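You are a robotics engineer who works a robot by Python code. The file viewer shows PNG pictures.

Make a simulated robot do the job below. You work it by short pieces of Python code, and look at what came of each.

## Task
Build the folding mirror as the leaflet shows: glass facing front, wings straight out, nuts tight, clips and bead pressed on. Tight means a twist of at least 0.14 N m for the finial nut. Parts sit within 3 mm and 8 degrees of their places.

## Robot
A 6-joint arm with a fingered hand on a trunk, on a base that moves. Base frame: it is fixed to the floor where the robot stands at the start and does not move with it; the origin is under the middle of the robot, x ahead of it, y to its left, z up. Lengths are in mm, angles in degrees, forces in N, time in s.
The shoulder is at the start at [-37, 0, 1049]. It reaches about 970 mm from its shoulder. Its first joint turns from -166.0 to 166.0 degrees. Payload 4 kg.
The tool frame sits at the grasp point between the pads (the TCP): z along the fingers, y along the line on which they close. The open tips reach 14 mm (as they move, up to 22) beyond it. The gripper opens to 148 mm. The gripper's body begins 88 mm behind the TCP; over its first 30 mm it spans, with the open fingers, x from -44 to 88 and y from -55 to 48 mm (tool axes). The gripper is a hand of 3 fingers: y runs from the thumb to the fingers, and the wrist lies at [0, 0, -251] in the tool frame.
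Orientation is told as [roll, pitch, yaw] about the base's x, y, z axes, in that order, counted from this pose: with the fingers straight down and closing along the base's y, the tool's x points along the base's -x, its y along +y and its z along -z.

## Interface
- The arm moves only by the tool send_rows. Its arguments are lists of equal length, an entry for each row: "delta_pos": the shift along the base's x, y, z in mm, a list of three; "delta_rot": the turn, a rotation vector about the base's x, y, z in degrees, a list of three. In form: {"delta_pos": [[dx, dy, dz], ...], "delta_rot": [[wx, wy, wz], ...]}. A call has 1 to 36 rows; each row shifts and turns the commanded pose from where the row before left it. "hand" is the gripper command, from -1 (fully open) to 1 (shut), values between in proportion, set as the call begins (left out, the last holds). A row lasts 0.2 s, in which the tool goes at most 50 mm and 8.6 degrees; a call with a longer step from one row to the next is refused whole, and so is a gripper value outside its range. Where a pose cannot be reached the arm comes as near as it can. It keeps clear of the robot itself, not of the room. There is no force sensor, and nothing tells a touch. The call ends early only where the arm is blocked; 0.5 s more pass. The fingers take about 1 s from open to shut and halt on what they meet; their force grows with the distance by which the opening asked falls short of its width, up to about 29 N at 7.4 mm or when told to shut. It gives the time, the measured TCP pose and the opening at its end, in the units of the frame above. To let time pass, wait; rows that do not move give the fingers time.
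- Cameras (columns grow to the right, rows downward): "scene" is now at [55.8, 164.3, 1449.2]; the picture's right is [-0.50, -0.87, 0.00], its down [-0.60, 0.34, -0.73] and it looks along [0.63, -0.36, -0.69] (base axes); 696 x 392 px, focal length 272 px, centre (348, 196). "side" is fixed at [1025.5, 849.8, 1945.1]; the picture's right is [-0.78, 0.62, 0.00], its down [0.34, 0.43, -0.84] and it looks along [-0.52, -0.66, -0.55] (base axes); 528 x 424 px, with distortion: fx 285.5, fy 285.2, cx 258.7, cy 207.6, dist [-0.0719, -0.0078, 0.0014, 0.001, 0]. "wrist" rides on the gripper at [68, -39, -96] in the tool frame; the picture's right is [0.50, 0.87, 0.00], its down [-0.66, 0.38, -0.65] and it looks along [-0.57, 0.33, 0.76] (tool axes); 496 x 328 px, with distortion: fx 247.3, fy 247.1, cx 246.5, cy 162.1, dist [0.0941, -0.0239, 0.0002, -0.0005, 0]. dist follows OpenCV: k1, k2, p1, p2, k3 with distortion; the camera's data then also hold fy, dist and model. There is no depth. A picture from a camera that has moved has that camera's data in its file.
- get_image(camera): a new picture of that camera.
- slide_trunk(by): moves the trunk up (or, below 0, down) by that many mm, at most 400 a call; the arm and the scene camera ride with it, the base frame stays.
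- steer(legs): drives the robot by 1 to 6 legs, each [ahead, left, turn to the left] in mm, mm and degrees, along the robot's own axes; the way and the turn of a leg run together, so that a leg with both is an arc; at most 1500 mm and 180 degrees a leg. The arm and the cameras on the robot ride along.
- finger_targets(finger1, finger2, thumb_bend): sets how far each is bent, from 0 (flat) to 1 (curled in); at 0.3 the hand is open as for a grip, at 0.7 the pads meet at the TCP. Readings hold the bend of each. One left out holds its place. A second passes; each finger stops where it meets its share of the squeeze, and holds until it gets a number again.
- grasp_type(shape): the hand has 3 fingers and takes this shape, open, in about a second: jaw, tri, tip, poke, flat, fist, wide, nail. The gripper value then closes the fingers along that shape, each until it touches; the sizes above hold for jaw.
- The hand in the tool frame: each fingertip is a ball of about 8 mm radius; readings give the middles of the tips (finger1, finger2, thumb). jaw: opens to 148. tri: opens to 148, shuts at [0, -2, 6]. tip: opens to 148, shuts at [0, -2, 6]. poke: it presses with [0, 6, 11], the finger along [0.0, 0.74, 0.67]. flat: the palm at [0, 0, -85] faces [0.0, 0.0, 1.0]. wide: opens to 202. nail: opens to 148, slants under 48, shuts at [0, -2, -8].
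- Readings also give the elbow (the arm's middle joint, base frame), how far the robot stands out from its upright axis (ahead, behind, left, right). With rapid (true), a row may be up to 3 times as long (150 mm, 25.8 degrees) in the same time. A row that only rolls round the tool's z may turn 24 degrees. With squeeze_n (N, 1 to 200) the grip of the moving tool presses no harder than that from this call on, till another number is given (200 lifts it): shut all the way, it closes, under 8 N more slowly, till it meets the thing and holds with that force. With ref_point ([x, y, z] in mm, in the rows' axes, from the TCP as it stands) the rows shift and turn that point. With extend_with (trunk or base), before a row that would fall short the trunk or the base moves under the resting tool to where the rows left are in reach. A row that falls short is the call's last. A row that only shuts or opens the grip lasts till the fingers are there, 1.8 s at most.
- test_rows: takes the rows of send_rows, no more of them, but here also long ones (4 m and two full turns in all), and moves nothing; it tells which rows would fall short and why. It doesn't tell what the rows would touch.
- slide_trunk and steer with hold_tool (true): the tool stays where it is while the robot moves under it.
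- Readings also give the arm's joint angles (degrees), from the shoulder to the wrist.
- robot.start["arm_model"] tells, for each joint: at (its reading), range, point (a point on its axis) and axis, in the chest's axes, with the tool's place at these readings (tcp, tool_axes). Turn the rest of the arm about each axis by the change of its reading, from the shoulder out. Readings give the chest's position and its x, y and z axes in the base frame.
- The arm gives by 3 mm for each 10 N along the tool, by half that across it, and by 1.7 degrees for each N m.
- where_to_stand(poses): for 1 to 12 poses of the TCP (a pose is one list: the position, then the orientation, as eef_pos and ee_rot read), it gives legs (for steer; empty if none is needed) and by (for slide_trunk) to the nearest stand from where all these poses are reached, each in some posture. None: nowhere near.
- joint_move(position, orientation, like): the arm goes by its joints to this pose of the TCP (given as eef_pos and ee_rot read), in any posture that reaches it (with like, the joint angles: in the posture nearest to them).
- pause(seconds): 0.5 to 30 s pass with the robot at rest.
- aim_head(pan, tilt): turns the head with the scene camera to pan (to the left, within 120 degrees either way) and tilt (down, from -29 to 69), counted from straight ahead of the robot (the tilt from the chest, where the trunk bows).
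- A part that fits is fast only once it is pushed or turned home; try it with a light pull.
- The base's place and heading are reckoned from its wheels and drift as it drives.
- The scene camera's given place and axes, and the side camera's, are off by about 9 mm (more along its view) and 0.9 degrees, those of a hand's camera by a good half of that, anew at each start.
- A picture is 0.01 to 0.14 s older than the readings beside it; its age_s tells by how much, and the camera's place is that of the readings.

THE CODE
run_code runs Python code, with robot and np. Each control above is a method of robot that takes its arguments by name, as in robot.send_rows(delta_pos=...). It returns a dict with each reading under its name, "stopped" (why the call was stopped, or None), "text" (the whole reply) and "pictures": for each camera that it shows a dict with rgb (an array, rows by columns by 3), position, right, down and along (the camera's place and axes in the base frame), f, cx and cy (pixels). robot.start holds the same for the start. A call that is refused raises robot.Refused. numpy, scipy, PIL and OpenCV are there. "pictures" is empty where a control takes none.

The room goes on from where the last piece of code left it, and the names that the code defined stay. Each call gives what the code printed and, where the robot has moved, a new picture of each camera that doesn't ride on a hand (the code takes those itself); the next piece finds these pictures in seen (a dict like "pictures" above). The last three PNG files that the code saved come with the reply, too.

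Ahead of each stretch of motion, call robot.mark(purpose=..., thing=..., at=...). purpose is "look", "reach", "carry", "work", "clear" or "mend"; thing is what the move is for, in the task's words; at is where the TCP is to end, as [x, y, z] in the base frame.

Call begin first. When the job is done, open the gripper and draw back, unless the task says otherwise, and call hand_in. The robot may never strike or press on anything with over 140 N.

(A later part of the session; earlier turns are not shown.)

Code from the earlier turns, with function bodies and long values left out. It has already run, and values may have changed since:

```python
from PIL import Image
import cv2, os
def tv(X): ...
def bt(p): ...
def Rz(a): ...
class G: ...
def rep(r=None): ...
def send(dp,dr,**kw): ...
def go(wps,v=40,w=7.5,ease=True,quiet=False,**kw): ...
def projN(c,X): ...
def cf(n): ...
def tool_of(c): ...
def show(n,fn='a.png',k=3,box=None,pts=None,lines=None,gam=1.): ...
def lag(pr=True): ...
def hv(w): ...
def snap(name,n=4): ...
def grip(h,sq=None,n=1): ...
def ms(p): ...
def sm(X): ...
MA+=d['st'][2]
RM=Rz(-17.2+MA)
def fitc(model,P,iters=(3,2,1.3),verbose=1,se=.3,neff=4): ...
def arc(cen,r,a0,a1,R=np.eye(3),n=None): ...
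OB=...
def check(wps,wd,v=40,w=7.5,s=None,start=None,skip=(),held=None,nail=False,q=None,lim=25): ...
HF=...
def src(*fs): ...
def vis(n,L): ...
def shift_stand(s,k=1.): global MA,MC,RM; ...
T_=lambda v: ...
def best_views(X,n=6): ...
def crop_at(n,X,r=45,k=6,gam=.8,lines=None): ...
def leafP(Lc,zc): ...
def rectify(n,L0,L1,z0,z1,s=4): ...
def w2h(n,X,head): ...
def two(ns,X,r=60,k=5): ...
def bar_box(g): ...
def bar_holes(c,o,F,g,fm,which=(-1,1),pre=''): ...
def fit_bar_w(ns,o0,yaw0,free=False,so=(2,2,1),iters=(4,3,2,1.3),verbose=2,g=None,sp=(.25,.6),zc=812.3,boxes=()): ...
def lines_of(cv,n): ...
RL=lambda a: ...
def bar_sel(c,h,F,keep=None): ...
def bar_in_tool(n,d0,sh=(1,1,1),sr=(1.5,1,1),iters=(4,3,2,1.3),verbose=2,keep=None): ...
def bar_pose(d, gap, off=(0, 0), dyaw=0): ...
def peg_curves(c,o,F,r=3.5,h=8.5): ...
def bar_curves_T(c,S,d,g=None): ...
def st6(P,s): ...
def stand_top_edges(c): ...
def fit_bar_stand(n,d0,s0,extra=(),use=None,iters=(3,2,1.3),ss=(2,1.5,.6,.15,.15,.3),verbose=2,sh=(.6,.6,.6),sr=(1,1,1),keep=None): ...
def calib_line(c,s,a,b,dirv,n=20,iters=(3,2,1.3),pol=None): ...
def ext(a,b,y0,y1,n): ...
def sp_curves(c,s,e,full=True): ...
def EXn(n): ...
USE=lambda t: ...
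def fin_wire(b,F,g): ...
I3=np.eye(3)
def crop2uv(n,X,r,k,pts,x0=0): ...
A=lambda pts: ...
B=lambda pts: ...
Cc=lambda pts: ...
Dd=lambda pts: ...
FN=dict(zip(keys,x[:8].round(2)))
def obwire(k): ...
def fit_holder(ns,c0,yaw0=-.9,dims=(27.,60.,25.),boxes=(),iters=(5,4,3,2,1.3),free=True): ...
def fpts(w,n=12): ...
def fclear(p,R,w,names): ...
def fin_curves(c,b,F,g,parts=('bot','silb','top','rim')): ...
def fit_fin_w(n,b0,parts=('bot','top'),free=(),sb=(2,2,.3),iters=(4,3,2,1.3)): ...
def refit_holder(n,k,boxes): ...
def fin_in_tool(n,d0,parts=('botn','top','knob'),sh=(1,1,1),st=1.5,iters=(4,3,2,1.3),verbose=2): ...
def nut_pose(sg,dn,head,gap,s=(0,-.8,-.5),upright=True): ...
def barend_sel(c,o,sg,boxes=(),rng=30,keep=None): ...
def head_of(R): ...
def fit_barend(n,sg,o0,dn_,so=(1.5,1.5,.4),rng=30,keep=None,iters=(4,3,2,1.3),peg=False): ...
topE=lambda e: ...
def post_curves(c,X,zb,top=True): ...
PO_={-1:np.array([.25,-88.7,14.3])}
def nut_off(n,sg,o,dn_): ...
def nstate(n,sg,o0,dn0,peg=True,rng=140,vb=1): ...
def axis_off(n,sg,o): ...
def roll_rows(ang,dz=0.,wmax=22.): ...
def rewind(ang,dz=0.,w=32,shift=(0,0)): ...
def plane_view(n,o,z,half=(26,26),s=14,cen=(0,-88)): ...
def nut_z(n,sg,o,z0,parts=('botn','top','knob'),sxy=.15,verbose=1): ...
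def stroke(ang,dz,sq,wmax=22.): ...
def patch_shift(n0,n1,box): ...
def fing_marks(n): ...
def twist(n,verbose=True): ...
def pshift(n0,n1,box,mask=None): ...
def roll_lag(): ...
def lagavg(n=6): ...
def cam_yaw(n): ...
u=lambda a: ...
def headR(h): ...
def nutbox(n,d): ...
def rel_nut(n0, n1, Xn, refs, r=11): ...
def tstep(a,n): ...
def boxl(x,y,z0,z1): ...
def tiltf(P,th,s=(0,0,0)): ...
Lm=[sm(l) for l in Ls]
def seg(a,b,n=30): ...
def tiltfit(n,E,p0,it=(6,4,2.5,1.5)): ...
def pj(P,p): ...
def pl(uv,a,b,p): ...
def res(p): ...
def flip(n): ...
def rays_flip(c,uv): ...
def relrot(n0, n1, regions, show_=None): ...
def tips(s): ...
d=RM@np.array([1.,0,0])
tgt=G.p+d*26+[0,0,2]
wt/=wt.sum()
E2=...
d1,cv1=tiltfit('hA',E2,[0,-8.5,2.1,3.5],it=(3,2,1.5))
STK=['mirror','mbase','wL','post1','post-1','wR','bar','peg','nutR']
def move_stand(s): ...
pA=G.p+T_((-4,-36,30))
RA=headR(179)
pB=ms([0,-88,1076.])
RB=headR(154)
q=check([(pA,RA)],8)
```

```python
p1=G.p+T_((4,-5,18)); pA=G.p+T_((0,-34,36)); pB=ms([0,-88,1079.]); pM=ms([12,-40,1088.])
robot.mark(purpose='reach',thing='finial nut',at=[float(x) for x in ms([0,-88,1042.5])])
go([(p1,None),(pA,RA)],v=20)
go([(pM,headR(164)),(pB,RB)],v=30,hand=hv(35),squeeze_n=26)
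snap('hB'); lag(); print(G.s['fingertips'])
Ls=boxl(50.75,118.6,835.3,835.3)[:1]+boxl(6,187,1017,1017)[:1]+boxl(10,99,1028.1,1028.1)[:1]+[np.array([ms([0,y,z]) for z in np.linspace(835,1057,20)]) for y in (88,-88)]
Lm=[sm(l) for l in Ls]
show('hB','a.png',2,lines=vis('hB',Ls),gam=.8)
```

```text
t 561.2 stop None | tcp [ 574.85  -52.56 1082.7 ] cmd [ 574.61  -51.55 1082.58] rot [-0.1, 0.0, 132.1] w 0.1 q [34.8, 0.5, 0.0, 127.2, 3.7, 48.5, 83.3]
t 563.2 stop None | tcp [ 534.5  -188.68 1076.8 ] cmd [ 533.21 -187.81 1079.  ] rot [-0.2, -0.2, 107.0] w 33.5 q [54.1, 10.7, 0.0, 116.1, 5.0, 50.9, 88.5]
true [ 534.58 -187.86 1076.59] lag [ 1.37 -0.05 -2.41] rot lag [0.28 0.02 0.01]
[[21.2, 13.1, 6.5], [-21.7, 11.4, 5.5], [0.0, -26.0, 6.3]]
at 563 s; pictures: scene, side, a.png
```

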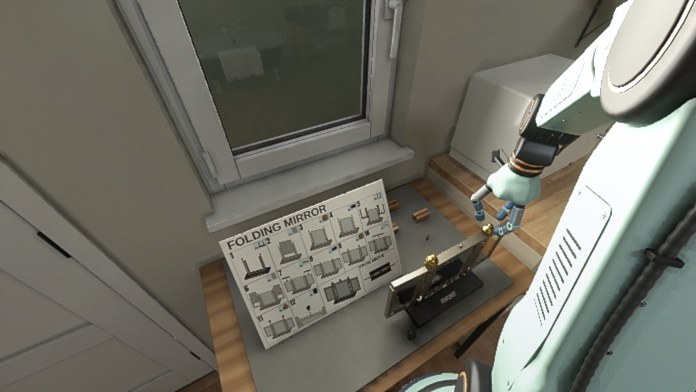

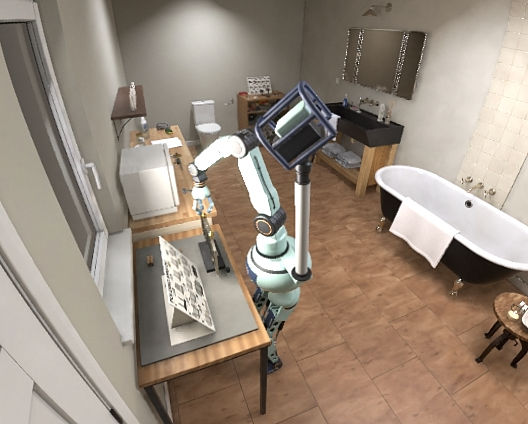

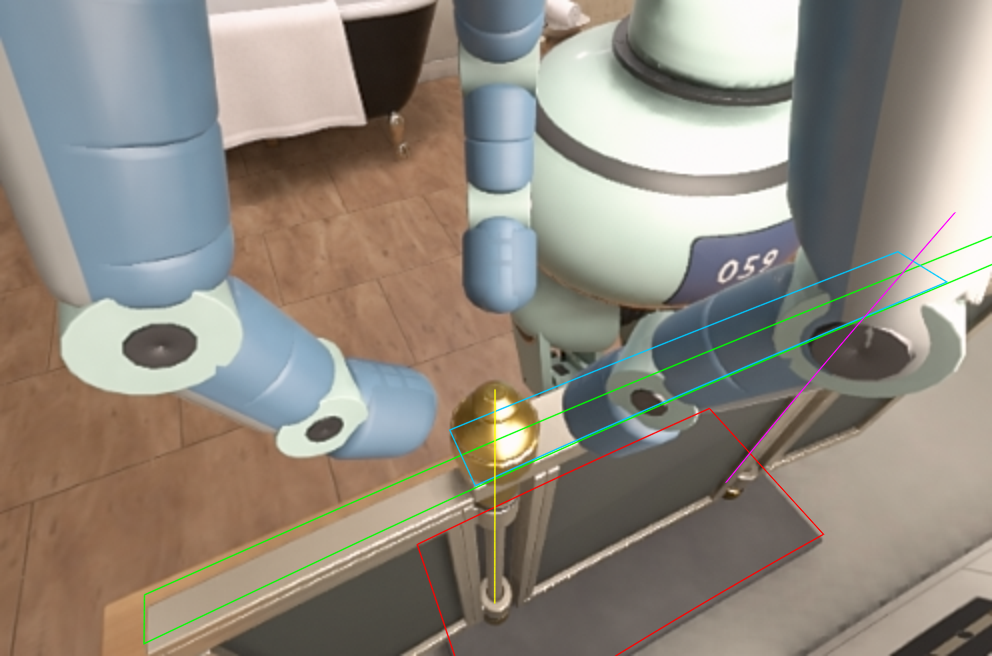

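```python
def fit_nut(n,b0,parts=('top','knob'),s=(2,2,.5),vb=2):
    c=cf(n); d,cv=fitc(lambda d:(fin_curves(c,b0+RM@d['e'],I3,FN,parts),np.zeros(1)),dict(e=(np.zeros(3),np.array(s))),iters=(4,3,2,1.3),verbose=vb)
    b=b0+RM@d['e']; pT,RT=tool_of(n); print('nut',sm(b),'tcp-nut',(pT-b)@RM); return b,[x[1] for x in cv]
bR,cv=fit_nut('hB',ms([0,-88,1028.1]),('botn','top','knob')); show('hB','a.png',6,box=(195,160,305,270),lines=cv,gam=.8)
for n in ('fU0','fU2','gX0','gX2'):
    dd,_=fin_in_tool(n,dict(h=np.array([0,0,-14.5]),t=np.zeros(2)),parts=('top','knob'),sh=(2,2,2),st=.3,verbose=1)
print(HF)
```

```text
cost 18.1 e [ 0.77 -0.46  0.26]+-[0.22 0.15 0.44]
  bot:-0.11/0.19(n6,S48); top:-0.83/0.97(n17,S44); knob:-0.01/0.08(n9,S48)
nut [   0.77  -88.46 1028.36] tcp-nut [ 0.6   0.42 48.24]
cost 13.7 h [  0.47   0.73 -12.79]+-[0.83 0.19 0.89] | t [-0.02 -0.  ]+-[0.3 0.3]
cost 13.9 h [  1.28   0.3  -13.05]+-[0.79 0.18 0.83] | t [-0.    0.02]+-[0.3 0.3]
cost 14.3 h [ -0.16   1.22 -13.58]+-[0.82 0.19 0.87] | t [-0.01  0.01]+-[0.3 0.3]
cost 14.7 h [ -0.02   0.54 -12.87]+-[0.77 0.17 0.84] | t [-0.    0.01]+-[0.3 0.3]
[[-0.87  0.5   0.  ]
 [ 0.5   0.87  0.  ]
 [ 0.    0.   -1.  ]]
at 563 s; pictures: a.png
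```

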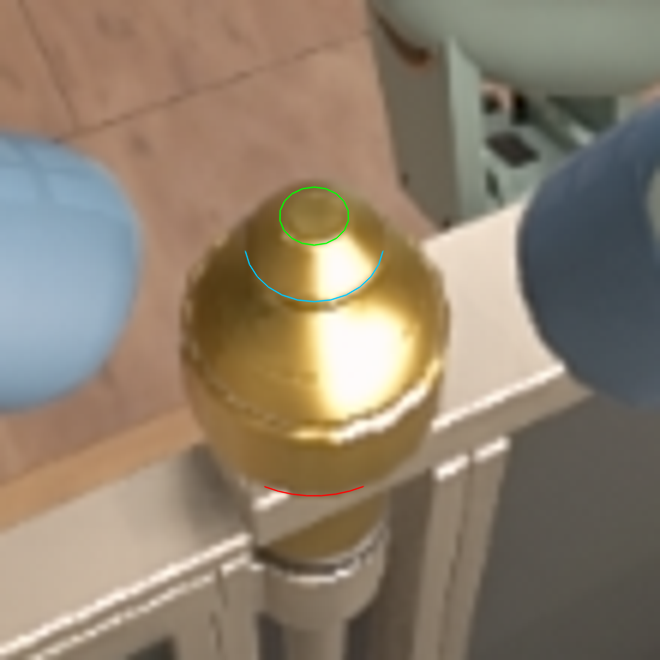

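```python
tg=G.p+RM@[-.6,-.4,0]; tg[2]=1043.2
go([(tg,None)],v=14); snap('hC'); lag()
bR,cv=fit_nut('hC',bR,('botn','top','knob'),s=(2,2,.4)); show('hC','a.png',5,box=(175,110,325,240),lines=cv,gam=.8); print(tips(G.s))
```

```text
t 564.6 stop None | tcp [ 533.16 -187.74 1042.4 ] cmd [ 532.61 -188.2  1043.2 ] rot [-0.1, -0.2, 107.1] w 33.5 q [53.9, 13.9, 0.0, 118.5, 5.3, 45.2, 87.9]
true [ 533.07 -187.48 1042.08] lag [ 0.46  0.73 -1.12] rot lag [0.2  0.11 0.09]
cost 16.5 e [-0.82  0.66  0.18]+-[0.21 0.14 0.31]
  bot:-0.04/0.22(n8,S30); top:0.54/0.63(n17,S91); knob:-0.09/0.12(n11,S56)
nut [  -0.05  -87.8  1028.54] tcp-nut [-0.11  0.13 13.53]
(array([24.91, 24.49, 26.  ]), array([0.74, 0.98, 0.  ]), array([6.5, 5.5, 6.3]))
at 565 s; pictures: scene, side, a.png
```

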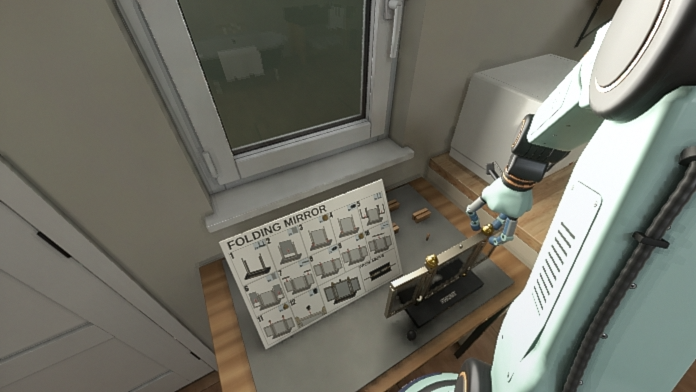

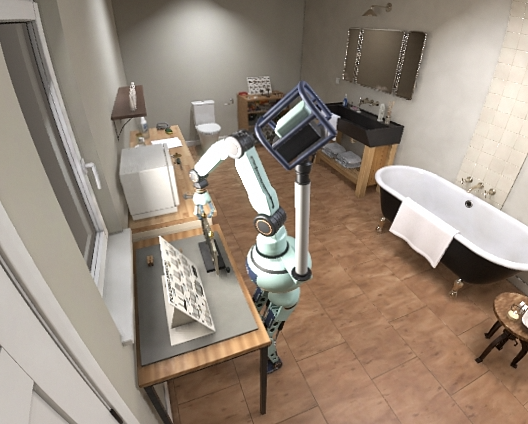

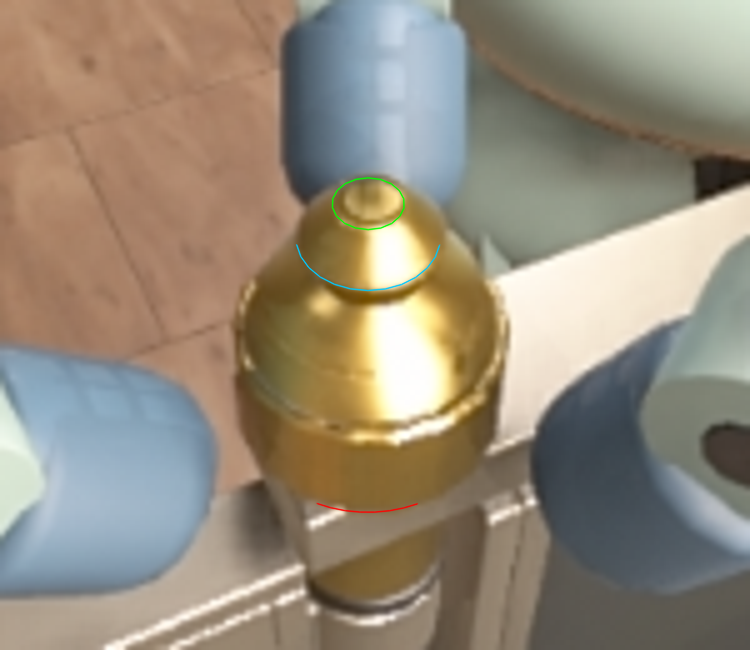

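```python
robot.mark(purpose='work',thing='finial nut',at=[float(x) for x in G.p])
def trep(n):
    snap(n); r,t,z=tips(G.s); p,R=tool_of(n); print(n,'rad',r.round(1),'tan',t.round(1),'z',(p[2]-z).round(1),'w',G.s['gripper_width'],'head %.2f cmd %.2f'%(head_of(R),head_of(G.R)),'q7',G.s['joint angles'][6]); lag()
def tturn(a):
    k=max(1,int(np.ceil(a/6))); send(np.zeros((k,3)),np.outer(np.ones(k)*a/k,G.R[:,2]))
grip(1,26); trep('hD0')
tturn(11); trep('hD1')
Image.fromarray(np.hstack([np.array(Image.fromarray((255*(flip(n)/255)**.75).astype(np.uint8)).crop((175,100,325,250)).resize((600,600),Image.BICUBIC)) for n in ('hD0','hD1')])).save('a.png')
```

```text
t 565.7 stop None | tcp [ 533.45 -187.33 1042.2 ] cmd [ 532.61 -188.2  1043.2 ] rot [-0.1, -0.2, 107.1] w 18.9 q [53.9, 13.9, 0.0, 118.6, 5.4, 45.2, 88.0]
[[16.4, 9.9, 6.0], [-14.1, 8.1, 5.6], [0.2, -18.5, 5.8]] [0.64, 0.66, 0.65]
hD0 rad [19.2 16.3 18.5] tan [0.4 0.  0.2] z [1035.9 1036.3 1036.1] w 18.9 head 154.29 cmd 154.20 q7 88.0
true [ 533.36 -187.08 1041.87] lag [ 0.75  1.13 -1.33] rot lag [0.2  0.1  0.09]
hD1 rad [19.3 14.6 18.5] tan [-1.1 -3.7  0.2] z [1034.4 1035.9 1035.1] w 18.6 head 143.72 cmd 143.20 q7 98.7
true [ 533.45 -186.1  1040.91] lag [ 0.84  2.11 -2.29] rot lag [-0.04  0.05  0.52]
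at 567 s; pictures: scene, side, a.png
```

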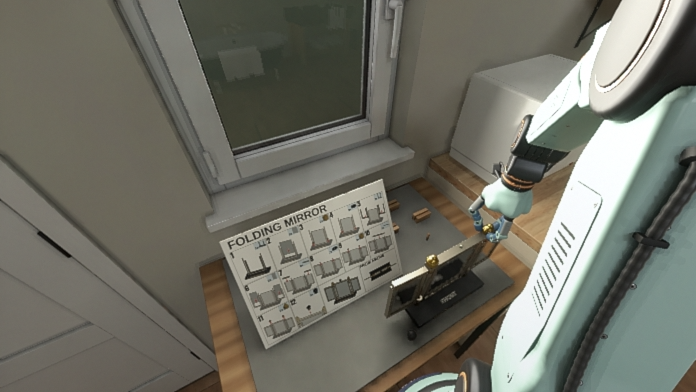

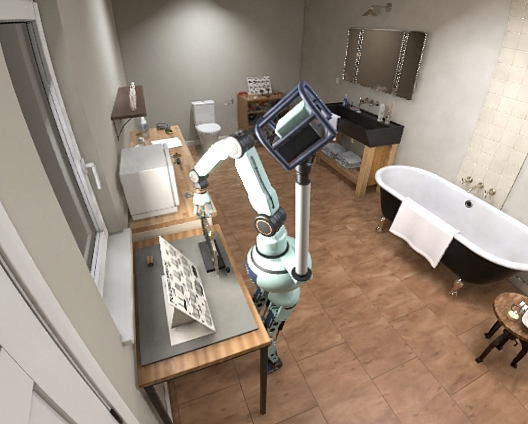

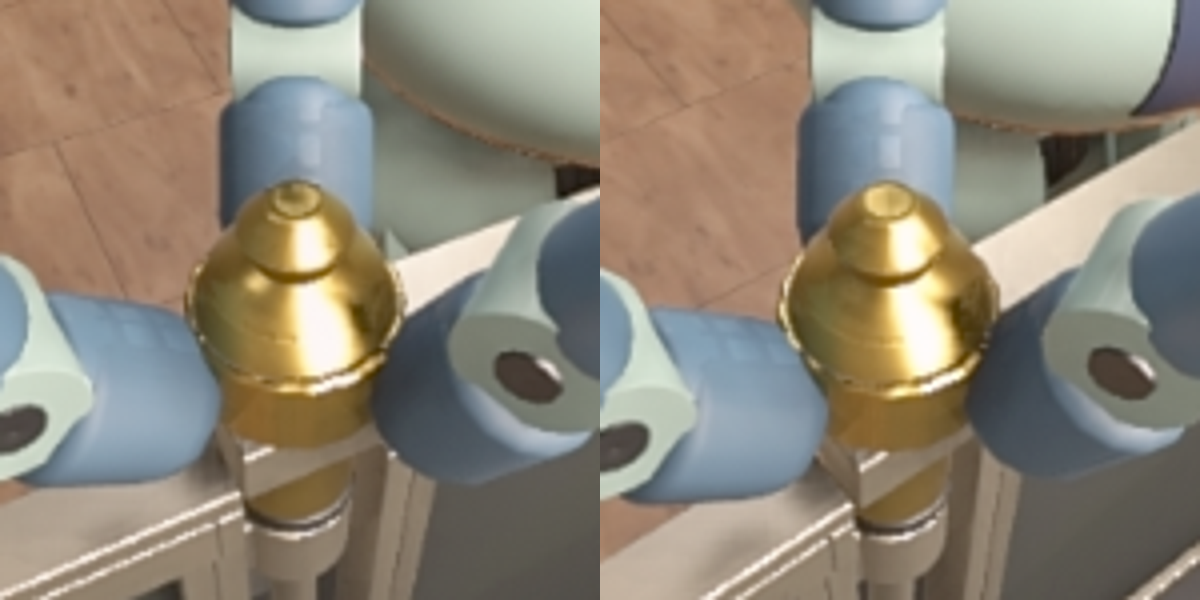

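```python
tturn(8); trep('hD2')
Image.fromarray(np.hstack([np.array(Image.fromarray((255*(flip(n)/255)**.75).astype(np.uint8)).crop((175,100,325,250)).resize((600,600),Image.BICUBIC)) for n in ('hD1','hD2')])).save('a.png')
```

```text
hD2 rad [17.1  9.2 14.6] tan [-1.1 -2.5  0. ] z [1036.6 1037.5 1036. ] w 17.7 head 135.87 cmd 135.20 q7 106.7
true [ 532.2  -186.59 1041.29] lag [-0.41  1.61 -1.91] rot lag [-0.07  0.14  0.67]
at 568 s; pictures: scene, side, a.png
```

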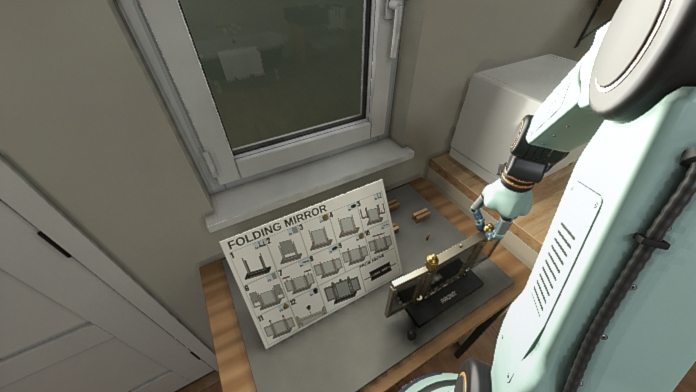

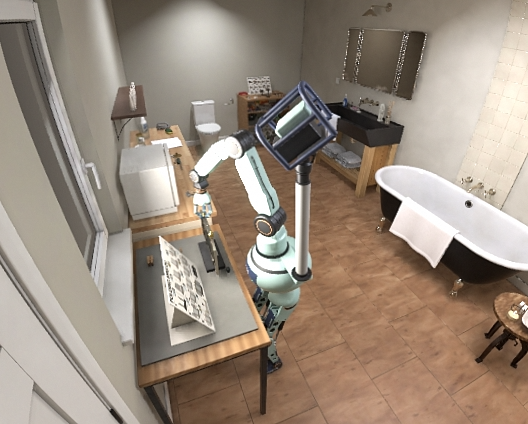

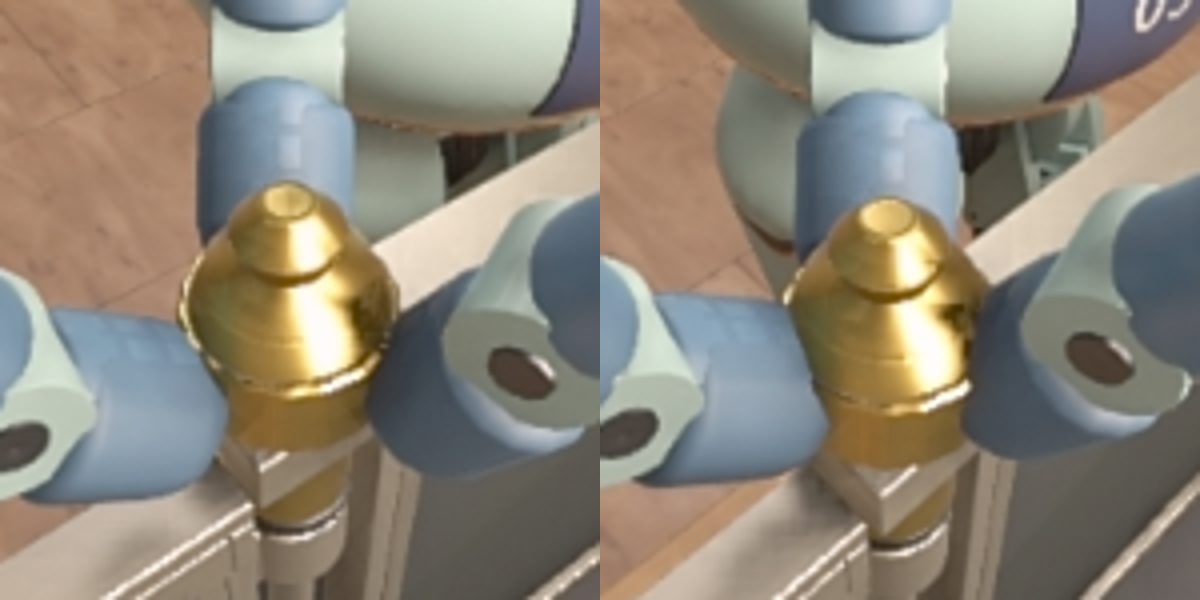

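```python
robot.mark(purpose='clear',thing='finial nut',at=[float(x) for x in G.p+[0,0,40]])
grip(hv(38)); trep('hE')
relrot('hD2','hE',[((2,100,45,320),0),((45,205,130,270),0),((125,30,160,100),0),((410,275,490,322),812)])
show('hE','a.png',2,lines=vis('hE',Ls),gam=.8)
```

```text
t 569.0 stop None | tcp [ 533.2 -187.2 1041.4] cmd [ 532.61 -188.2  1043.2 ] rot [0.0, 0.0, 88.3] w 37.9 q [53.8, 13.8, 0.0, 118.7, 5.2, 44.9, 106.9]
[[24.5, 14.8, 5.9], [-23.8, 13.5, 5.7], [-0.7, -26.5, 5.9]] [0.59, 0.6, 0.6]
hE rad [28.6 27.4 26.5] tan [ 0.6  0.2 -0.7] z [1035.5 1035.7 1035.5] w 37.9 head 135.45 cmd 135.20 q7 106.9
true [ 533.82 -187.59 1041.38] lag [ 1.21  0.61 -1.82] rot lag [-0.05  0.01  0.25]
hD2 hE turn [-0.04 -0.03 -0.4 ] +- [0.02 0.02 0.01] corr [-0.03  0.11  0.01  0.52 -0.57 -1.55] n 19845 rms 0.045 of 0.065
at 569 s; pictures: scene, side, a.png
```

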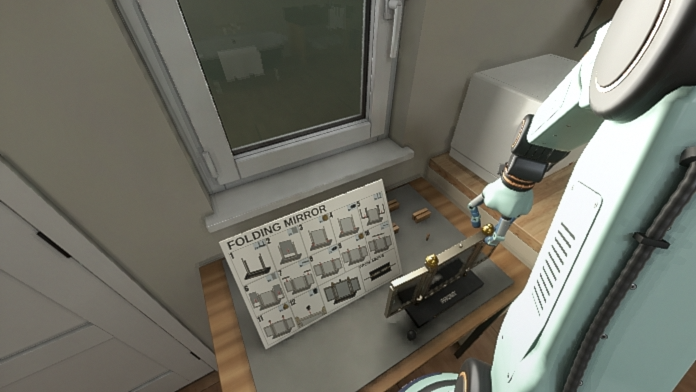

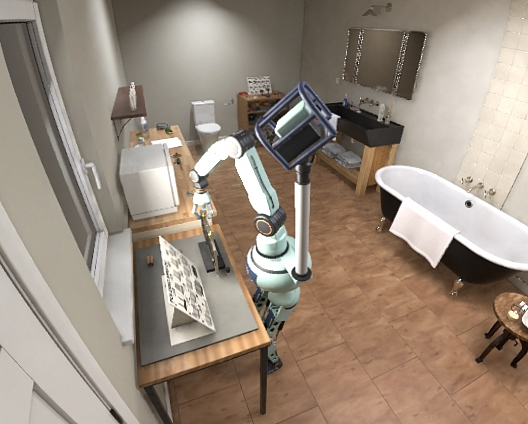

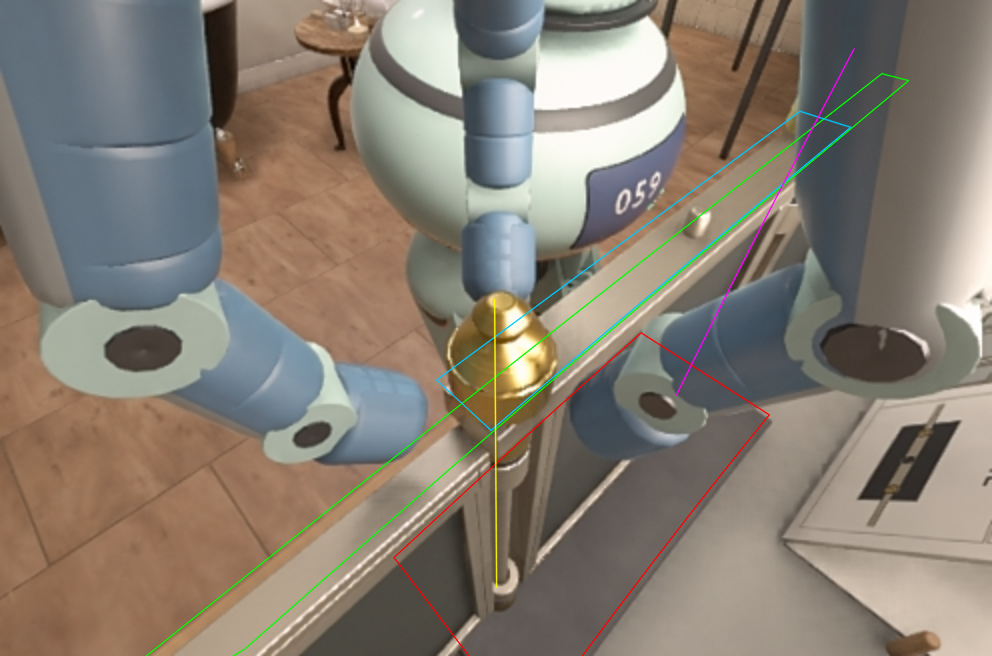

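```python
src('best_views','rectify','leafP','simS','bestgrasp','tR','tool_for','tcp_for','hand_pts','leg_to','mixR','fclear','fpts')
Xb=bt((481,44,826))
try: print(best_views(Xb))
except Exception as e: print(e)
```

```text
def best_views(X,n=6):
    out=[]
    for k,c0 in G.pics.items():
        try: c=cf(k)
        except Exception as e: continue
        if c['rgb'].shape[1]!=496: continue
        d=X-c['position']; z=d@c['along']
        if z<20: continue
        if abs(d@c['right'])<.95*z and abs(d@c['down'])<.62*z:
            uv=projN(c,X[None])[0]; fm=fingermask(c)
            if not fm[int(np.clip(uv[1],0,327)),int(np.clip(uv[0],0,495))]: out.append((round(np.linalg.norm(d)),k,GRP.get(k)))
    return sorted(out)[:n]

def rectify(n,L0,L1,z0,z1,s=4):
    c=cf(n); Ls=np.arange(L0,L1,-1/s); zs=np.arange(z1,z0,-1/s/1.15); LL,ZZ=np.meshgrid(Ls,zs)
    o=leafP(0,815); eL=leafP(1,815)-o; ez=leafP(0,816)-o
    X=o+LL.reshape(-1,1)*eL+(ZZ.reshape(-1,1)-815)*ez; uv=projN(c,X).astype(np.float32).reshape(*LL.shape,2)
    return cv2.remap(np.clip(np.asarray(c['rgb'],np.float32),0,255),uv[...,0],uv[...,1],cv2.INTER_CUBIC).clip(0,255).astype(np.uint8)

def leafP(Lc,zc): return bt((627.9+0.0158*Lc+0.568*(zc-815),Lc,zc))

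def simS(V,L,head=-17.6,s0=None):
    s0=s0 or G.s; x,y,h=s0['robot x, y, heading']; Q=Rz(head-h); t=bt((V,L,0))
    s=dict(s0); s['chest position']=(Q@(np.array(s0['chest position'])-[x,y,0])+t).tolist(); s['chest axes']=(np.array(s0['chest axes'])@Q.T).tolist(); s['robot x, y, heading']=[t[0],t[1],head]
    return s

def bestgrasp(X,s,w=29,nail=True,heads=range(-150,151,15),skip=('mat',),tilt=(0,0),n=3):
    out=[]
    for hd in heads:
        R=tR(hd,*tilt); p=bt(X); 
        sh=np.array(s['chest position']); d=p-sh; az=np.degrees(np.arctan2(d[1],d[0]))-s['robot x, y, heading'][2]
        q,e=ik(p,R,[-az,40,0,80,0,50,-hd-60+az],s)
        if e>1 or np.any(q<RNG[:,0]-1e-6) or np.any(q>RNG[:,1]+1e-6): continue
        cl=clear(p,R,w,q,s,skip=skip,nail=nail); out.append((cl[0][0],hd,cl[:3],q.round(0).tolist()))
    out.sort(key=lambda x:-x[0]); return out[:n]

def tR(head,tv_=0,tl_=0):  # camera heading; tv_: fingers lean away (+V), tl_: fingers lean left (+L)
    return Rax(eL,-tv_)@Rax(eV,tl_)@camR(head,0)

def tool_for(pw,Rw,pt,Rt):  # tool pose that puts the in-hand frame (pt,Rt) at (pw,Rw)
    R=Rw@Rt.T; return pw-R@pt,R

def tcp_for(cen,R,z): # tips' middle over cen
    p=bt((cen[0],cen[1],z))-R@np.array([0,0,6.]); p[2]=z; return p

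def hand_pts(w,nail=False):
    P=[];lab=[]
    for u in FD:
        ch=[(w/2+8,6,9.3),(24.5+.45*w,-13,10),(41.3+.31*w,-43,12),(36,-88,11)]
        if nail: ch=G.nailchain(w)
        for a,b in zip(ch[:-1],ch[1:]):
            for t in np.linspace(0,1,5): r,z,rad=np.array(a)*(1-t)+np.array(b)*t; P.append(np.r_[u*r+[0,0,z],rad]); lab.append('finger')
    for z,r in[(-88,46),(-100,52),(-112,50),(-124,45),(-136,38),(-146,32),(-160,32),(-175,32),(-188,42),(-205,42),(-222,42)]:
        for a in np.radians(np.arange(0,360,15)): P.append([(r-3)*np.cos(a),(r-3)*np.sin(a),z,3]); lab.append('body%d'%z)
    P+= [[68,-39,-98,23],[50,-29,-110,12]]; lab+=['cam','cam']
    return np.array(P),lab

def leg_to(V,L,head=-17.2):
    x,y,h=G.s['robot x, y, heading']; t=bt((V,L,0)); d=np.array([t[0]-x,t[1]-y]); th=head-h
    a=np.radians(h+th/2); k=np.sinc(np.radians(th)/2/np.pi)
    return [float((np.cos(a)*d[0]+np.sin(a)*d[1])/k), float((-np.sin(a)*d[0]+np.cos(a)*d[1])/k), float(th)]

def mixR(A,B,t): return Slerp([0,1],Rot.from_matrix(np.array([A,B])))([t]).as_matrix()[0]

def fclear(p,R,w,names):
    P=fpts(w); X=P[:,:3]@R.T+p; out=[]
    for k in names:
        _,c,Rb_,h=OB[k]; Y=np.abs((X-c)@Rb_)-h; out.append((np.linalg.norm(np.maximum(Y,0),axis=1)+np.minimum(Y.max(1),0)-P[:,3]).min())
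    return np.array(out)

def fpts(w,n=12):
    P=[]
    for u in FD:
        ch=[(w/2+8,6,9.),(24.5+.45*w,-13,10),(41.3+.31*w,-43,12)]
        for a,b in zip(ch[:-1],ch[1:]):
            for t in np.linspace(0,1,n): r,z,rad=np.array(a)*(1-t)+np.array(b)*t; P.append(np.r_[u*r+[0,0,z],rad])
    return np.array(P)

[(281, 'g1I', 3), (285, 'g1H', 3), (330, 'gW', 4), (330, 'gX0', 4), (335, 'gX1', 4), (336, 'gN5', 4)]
at 569 s; pictures: none, as the robot has not moved
```

```python
bv=best_views(Xb,14); print(bv)
ims=[]
for n in ['g1I','g1H','fL','gL','gN1','fT0','gN4','gR4']:
    try:
        im=crop_at(n,Xb,r=22,k=8,gam=.6); cv2.putText(im,n,(5,20),0,.7,(255,255,0),2); ims.append(im)
    except Exception as e: print(n,e)
while len(ims)<8: ims.append(np.zeros_like(ims[0]))
Image.fromarray(np.vstack([np.hstack(ims[:4]),np.hstack(ims[4:8])])).save('a.png')
print(best_views(leafP(230,850),10)); print(best_views(leafP(120,860),10))
```

```text
[(281, 'g1I', 3), (285, 'g1H', 3), (330, 'gW', 4), (330, 'gX0', 4), (335, 'gX1', 4), (336, 'gN5', 4), (336, 'gU0', 4), (338, 'gR1', 4), (338, 'gR2', 4), (338, 'gR3', 4), (338, 'gR4', 4), (338, 'gX2', 4), (340, 'gL', 4), (340, 'gM', 4)]
[(246, 's2F', 4), (257, 'leaf1', 0), (321, 'wlC', 3), (322, 'wlD', 3), (326, 'spB', 1), (334, 'wlB', 3), (346, 'spA', 1), (348, 'wlE', 3), (355, 'wlA', 3), (361, 'g1H', 3)]
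[(256, 'leaf2', 0), (276, 'c1H', 3), (276, 'c1J', 3), (278, 'g1I', 3), (281, 'c1I', 3), (281, 'leaf1', 0), (283, 'g1H', 3), (284, 'c1G', 3), (289, 'c1F', 3), (297, 'c1E', 3)]
at 569 s; pictures: a.png
```

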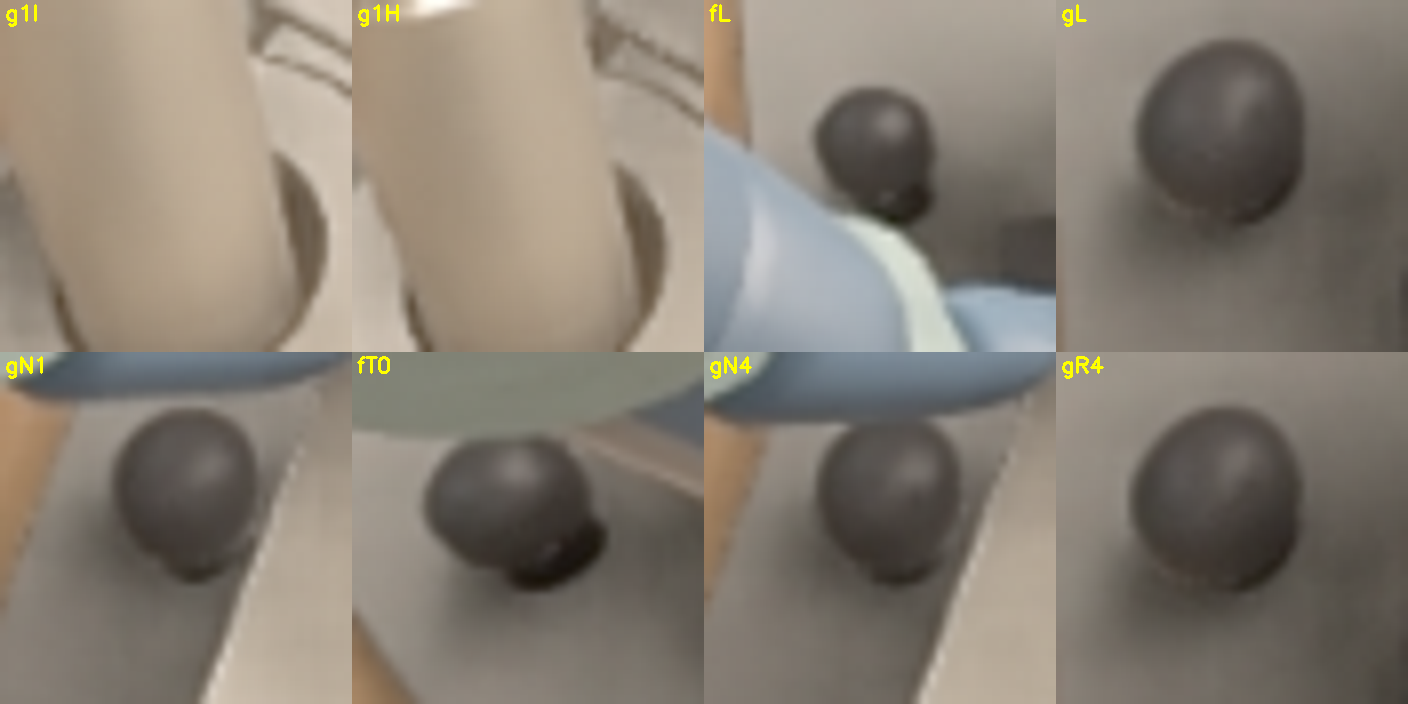

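```python
a=rectify('leaf1',375,195,815,890,6); b=rectify('s2F',375,195,815,890,6)
Image.fromarray(np.vstack([a,b])).save('a.png')
a=rectify('leaf2',215,-46,815,900,5); Image.fromarray(a).save('b.png')
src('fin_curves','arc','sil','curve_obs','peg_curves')
```

```text
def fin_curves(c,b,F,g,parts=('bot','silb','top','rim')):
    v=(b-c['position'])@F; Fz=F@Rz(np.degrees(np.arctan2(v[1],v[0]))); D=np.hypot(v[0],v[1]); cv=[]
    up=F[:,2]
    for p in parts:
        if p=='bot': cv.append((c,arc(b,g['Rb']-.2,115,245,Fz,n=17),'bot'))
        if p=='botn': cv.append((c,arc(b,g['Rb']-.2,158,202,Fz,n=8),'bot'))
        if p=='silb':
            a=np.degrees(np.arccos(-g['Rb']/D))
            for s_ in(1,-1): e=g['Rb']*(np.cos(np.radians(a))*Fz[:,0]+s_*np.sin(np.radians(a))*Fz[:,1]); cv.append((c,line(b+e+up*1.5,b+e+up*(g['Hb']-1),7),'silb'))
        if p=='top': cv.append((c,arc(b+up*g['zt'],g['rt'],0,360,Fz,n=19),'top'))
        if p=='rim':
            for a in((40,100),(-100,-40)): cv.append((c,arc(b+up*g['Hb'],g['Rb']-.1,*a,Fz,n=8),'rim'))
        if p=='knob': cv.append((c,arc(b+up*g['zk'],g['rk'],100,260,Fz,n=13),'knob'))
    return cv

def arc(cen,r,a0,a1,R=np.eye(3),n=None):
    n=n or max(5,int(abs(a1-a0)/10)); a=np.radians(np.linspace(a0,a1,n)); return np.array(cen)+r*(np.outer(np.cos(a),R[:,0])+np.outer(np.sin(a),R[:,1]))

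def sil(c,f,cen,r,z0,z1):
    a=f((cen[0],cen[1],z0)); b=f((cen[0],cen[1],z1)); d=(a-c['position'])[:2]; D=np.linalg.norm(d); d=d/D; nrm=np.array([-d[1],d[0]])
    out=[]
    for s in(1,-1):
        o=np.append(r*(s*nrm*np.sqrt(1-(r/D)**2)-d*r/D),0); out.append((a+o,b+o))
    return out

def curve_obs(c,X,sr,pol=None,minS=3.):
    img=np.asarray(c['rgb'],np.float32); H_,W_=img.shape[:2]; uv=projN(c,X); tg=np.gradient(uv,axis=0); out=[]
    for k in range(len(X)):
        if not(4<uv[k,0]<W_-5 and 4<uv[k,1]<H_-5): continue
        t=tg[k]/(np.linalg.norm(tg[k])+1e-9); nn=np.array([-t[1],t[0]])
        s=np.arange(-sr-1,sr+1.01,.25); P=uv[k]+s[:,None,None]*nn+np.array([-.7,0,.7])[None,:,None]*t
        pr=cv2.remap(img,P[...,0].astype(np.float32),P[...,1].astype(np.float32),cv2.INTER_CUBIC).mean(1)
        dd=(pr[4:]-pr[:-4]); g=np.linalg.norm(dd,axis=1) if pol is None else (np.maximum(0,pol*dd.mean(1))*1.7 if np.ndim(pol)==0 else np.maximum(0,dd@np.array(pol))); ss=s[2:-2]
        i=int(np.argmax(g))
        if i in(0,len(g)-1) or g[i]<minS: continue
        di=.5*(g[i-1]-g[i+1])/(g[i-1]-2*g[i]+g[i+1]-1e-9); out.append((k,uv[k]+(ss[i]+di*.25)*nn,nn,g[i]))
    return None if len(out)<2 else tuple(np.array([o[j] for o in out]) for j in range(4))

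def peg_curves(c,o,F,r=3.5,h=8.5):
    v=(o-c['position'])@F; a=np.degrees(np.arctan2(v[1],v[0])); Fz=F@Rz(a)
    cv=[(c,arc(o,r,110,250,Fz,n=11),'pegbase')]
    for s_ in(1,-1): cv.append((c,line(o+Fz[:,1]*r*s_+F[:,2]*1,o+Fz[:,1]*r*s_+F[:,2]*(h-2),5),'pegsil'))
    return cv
at 569 s; pictures: a.png, b.png
```

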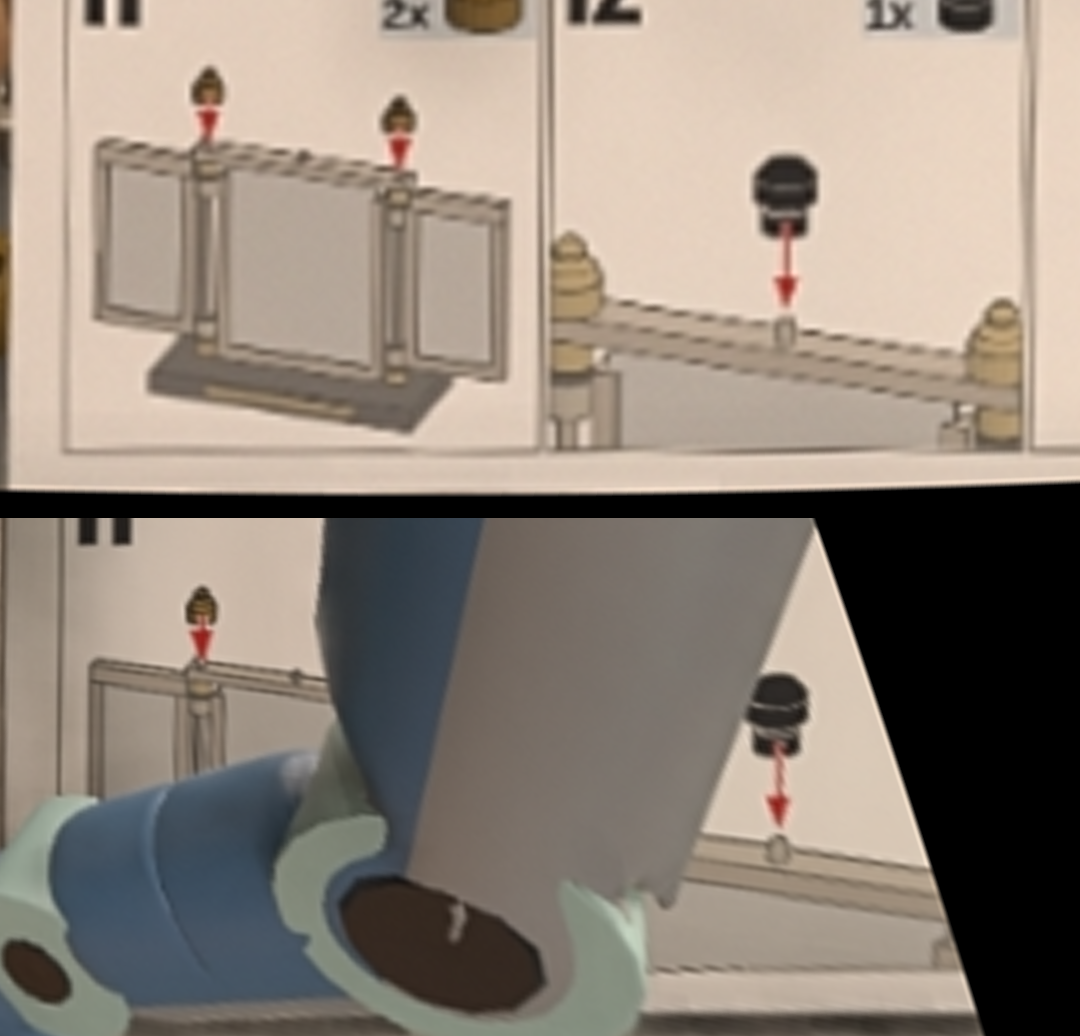

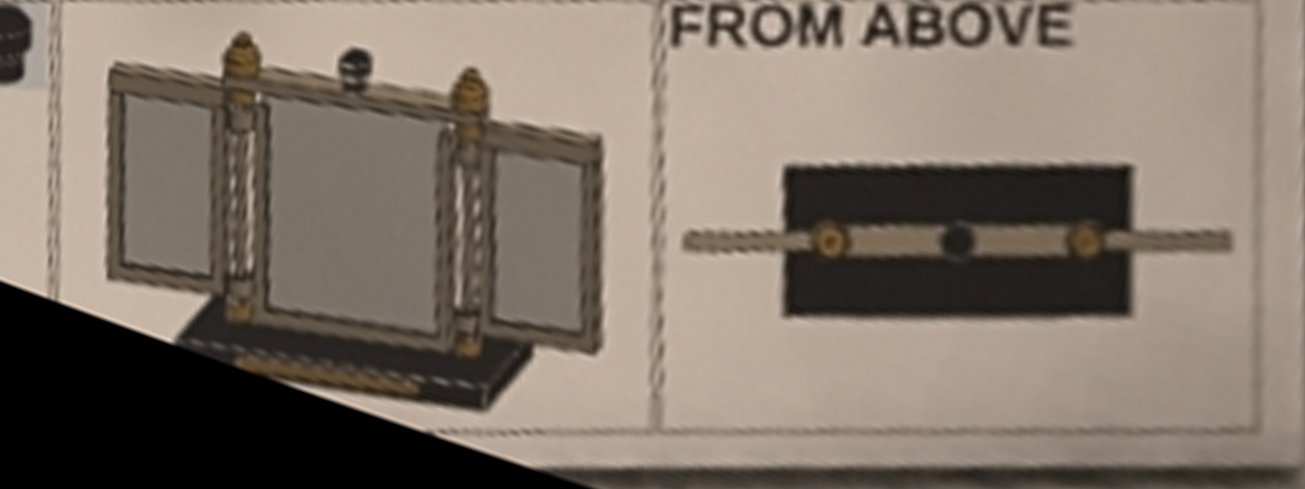

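```python
ims=[rectify(n,228,200,880,908,16) for n in ('leaf1','s2F')]+[rectify(n,258,230,845,873,16) for n in ('leaf1','s2F')]
Image.fromarray((255*(np.hstack(ims)/255)**.55).astype(np.uint8)).save('a.png')
def lathe_sil(c,b,F,prof,n=40):
    # convex outline of the rings in prof, as 3d points
    P=np.vstack([arc(b+F[:,2]*z,r,0,360,F,n=73)[:-1] for r,z in prof]); uv=projN(c,P); h=cv2.convexHull(uv.astype(np.float32),returnPoints=False)[:,0]; Q=P[np.r_[h,h[0]]]
    U=projN(c,Q); s=np.r_[0,np.cumsum(np.linalg.norm(np.diff(U,axis=0),axis=1))]; t=np.linspace(0,s[-1],n); return np.stack([np.interp(t,s,Q[:,i]) for i in range(3)],1)
def bulb(g): return [(g['rn'],g['zn']),(g['R']*.95,g['zc']-.3*g['R']),(g['R'],g['zc']),(g['R']*.95,g['zc']+.31*g['hz']),(g['R']*.81,g['zc']+.59*g['hz']),(g['R']*.59,g['zc']+.81*g['hz']),(g['R']*.31,g['zc']+.95*g['hz']),(.1,g['zc']+g['hz'])]
BD=dict(rn=9.,zn=9.,R=12.3,zc=17.,hz=12.)
b0=bt((481,44,812.3)); ims=[]
for n in ['fL','gL','gN1','fT0','gN4','gR4','gR1','fN']:
    c=cf(n); im=crop_at(n,Xb,r=22,k=8,gam=.6,lines=[lathe_sil(c,b0,I3,bulb(BD)),arc(b0,9,0,360)]); cv2.putText(im,n,(5,20),0,.7,(255,255,0),2); ims.append(im)
Image.fromarray(np.vstack([np.hstack(ims[:4]),np.hstack(ims[4:8])])).save('b.png')
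```

```text
at 569 s; pictures: a.png, b.png
```

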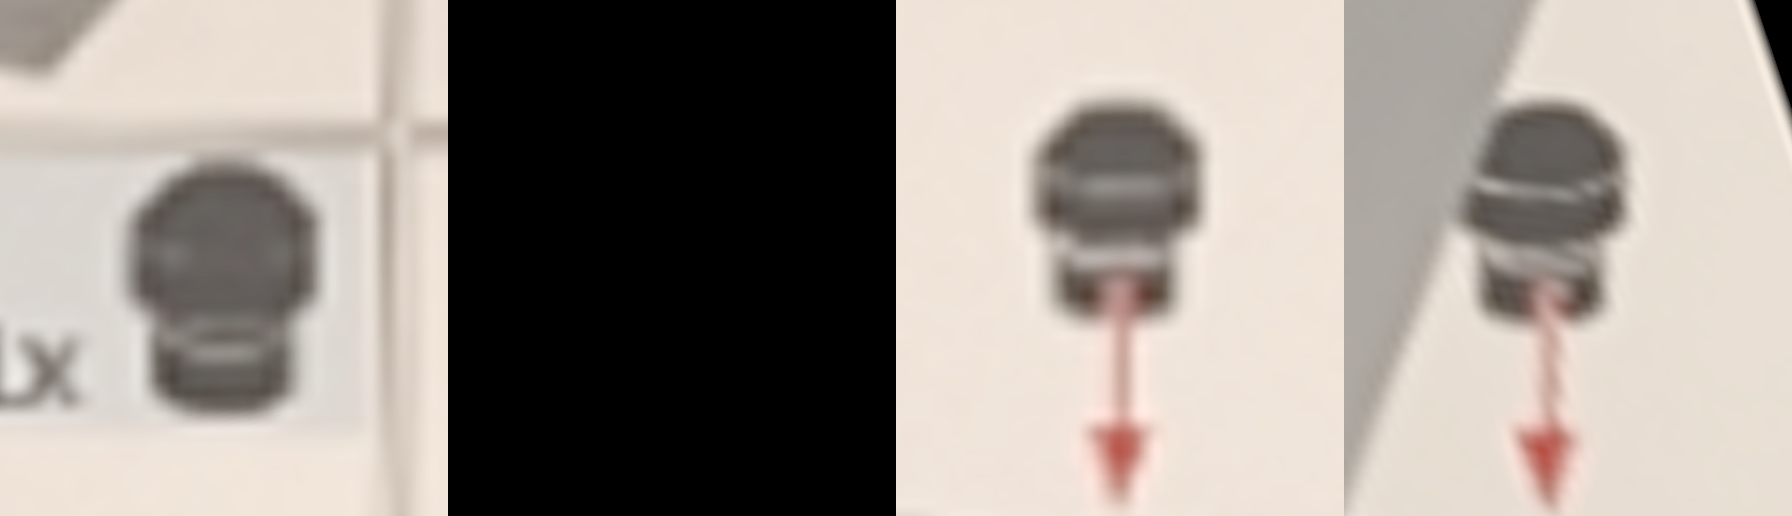

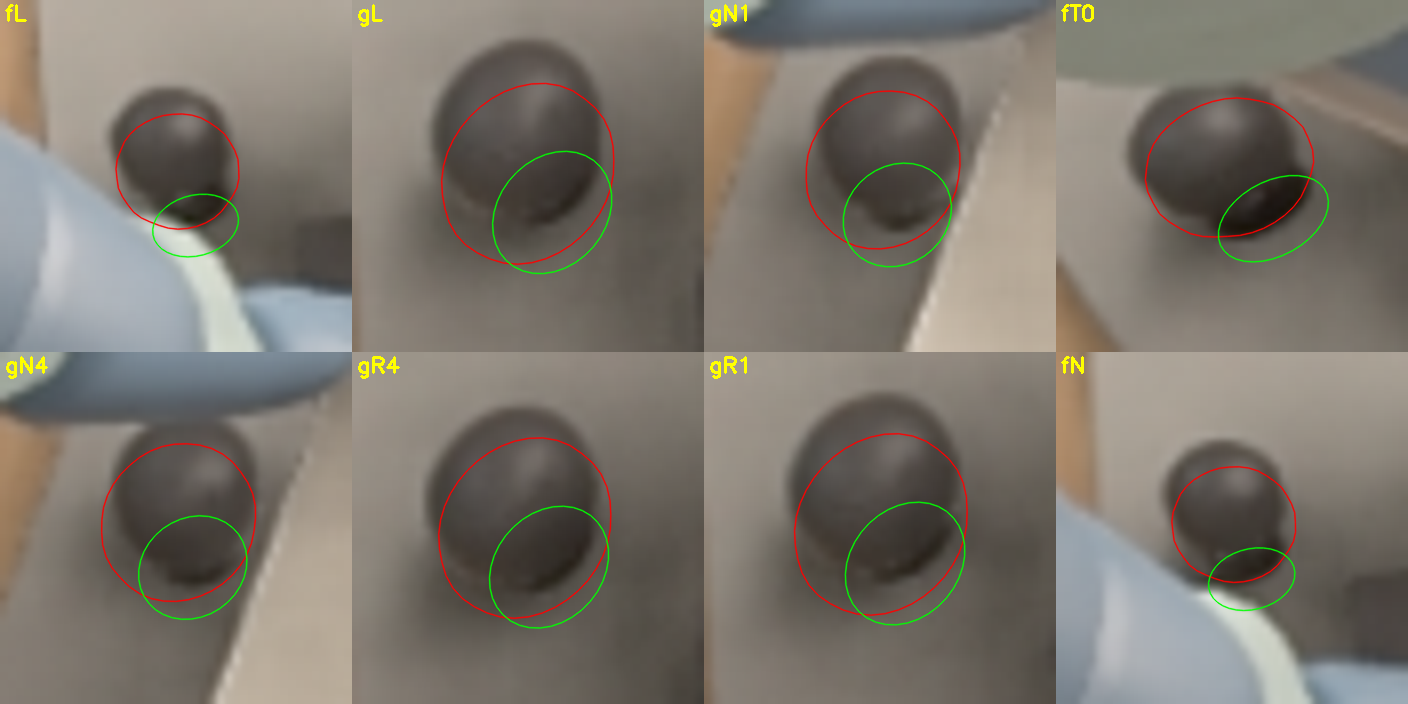

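```python
def ball_sil(c,X,R,a0=0,a1=360,down=None,n=None):
    d=X-c['position']; D=np.linalg.norm(d); d=d/D; dn=np.array([0,0,-1.]) if down is None else down; e1=dn-d*(dn@d); e1/=np.linalg.norm(e1); e2=np.cross(d,e1)
    return arc(X-d*R*R/D,R*np.sqrt(1-(R/D)**2),a0,a1,np.c_[e1,e2,d],n=n)
def bead_curves(c,b,F,g,parts=('ball','bot','neck'),ab=(55,305)):
    v=(b-c['position'])@F; Fz=F@Rz(np.degrees(np.arctan2(v[1],v[0]))); cv=[]
    if 'ball' in parts: cv.append((c,ball_sil(c,b+F[:,2]*g['zc'],g['R'],*ab,down=-F[:,2],n=26),'ball'))
    if 'bot' in parts: cv.append((c,arc(b,g['rn'],125,235,Fz,n=11),'bot'))
    return cv
NS=['fL','gL','gN1','fT0','gR4','gR1','fN','gN2','fP']
def mdl(d): 
    cv=[]
    for i,n in enumerate(NS): cv+=bead_curves(cf(n),d['b']+np.r_[d['e'][2*i:2*i+2],0],I3,d)
    return cv,np.zeros(1)
d,cv=fitc(mdl,dict(b=(bt((481,50,812.3)),np.array([3,3,.5])),e=(np.zeros(2*len(NS)),1.),R=(11.8,1.5),zc=(17.5,3.),rn=(8.5,1.)),iters=(4,3,2,1.3)); print(tv(d['b']))
ims=[]
for i,n in enumerate(NS[:8]):
    im=crop_at(n,d['b']+[0,0,14],r=22,k=8,gam=.6,lines=[x[1] for x in cv[2*i:2*i+2]]); cv2.putText(im,n,(5,20),0,.7,(255,255,0),2); ims.append(im)
Image.fromarray(np.vstack([np.hstack(ims[:4]),np.hstack(ims[4:8])])).save('b.png')
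BD=dict(R=d['R'],zc=d['zc'],rn=d['rn']); bB=d['b']
```

```text
cost 51.0 b [473.78 -93.82 812.65]+-[0.34 0.58 0.47] | e [ 0.51  0.9   0.27  0.6   0.12 -0.59  0.28 -0.6  -0.66 -0.9   0.42 -0.19 -0.24  0.85 -0.72 -1.14 -0.03  1.13]+-[0.44 0.47 0.39 0.39 0.43 0.4  0.42 0.42 0.39 0.39 0.39 0.4  0.45 0.49 0.42 0.4  0.43 0.48] | R 11.92+-0.1 | zc 17.84+-0.62 | rn 8.94+-0.33
[480.33  50.48 812.65]
at 569 s; pictures: b.png
```

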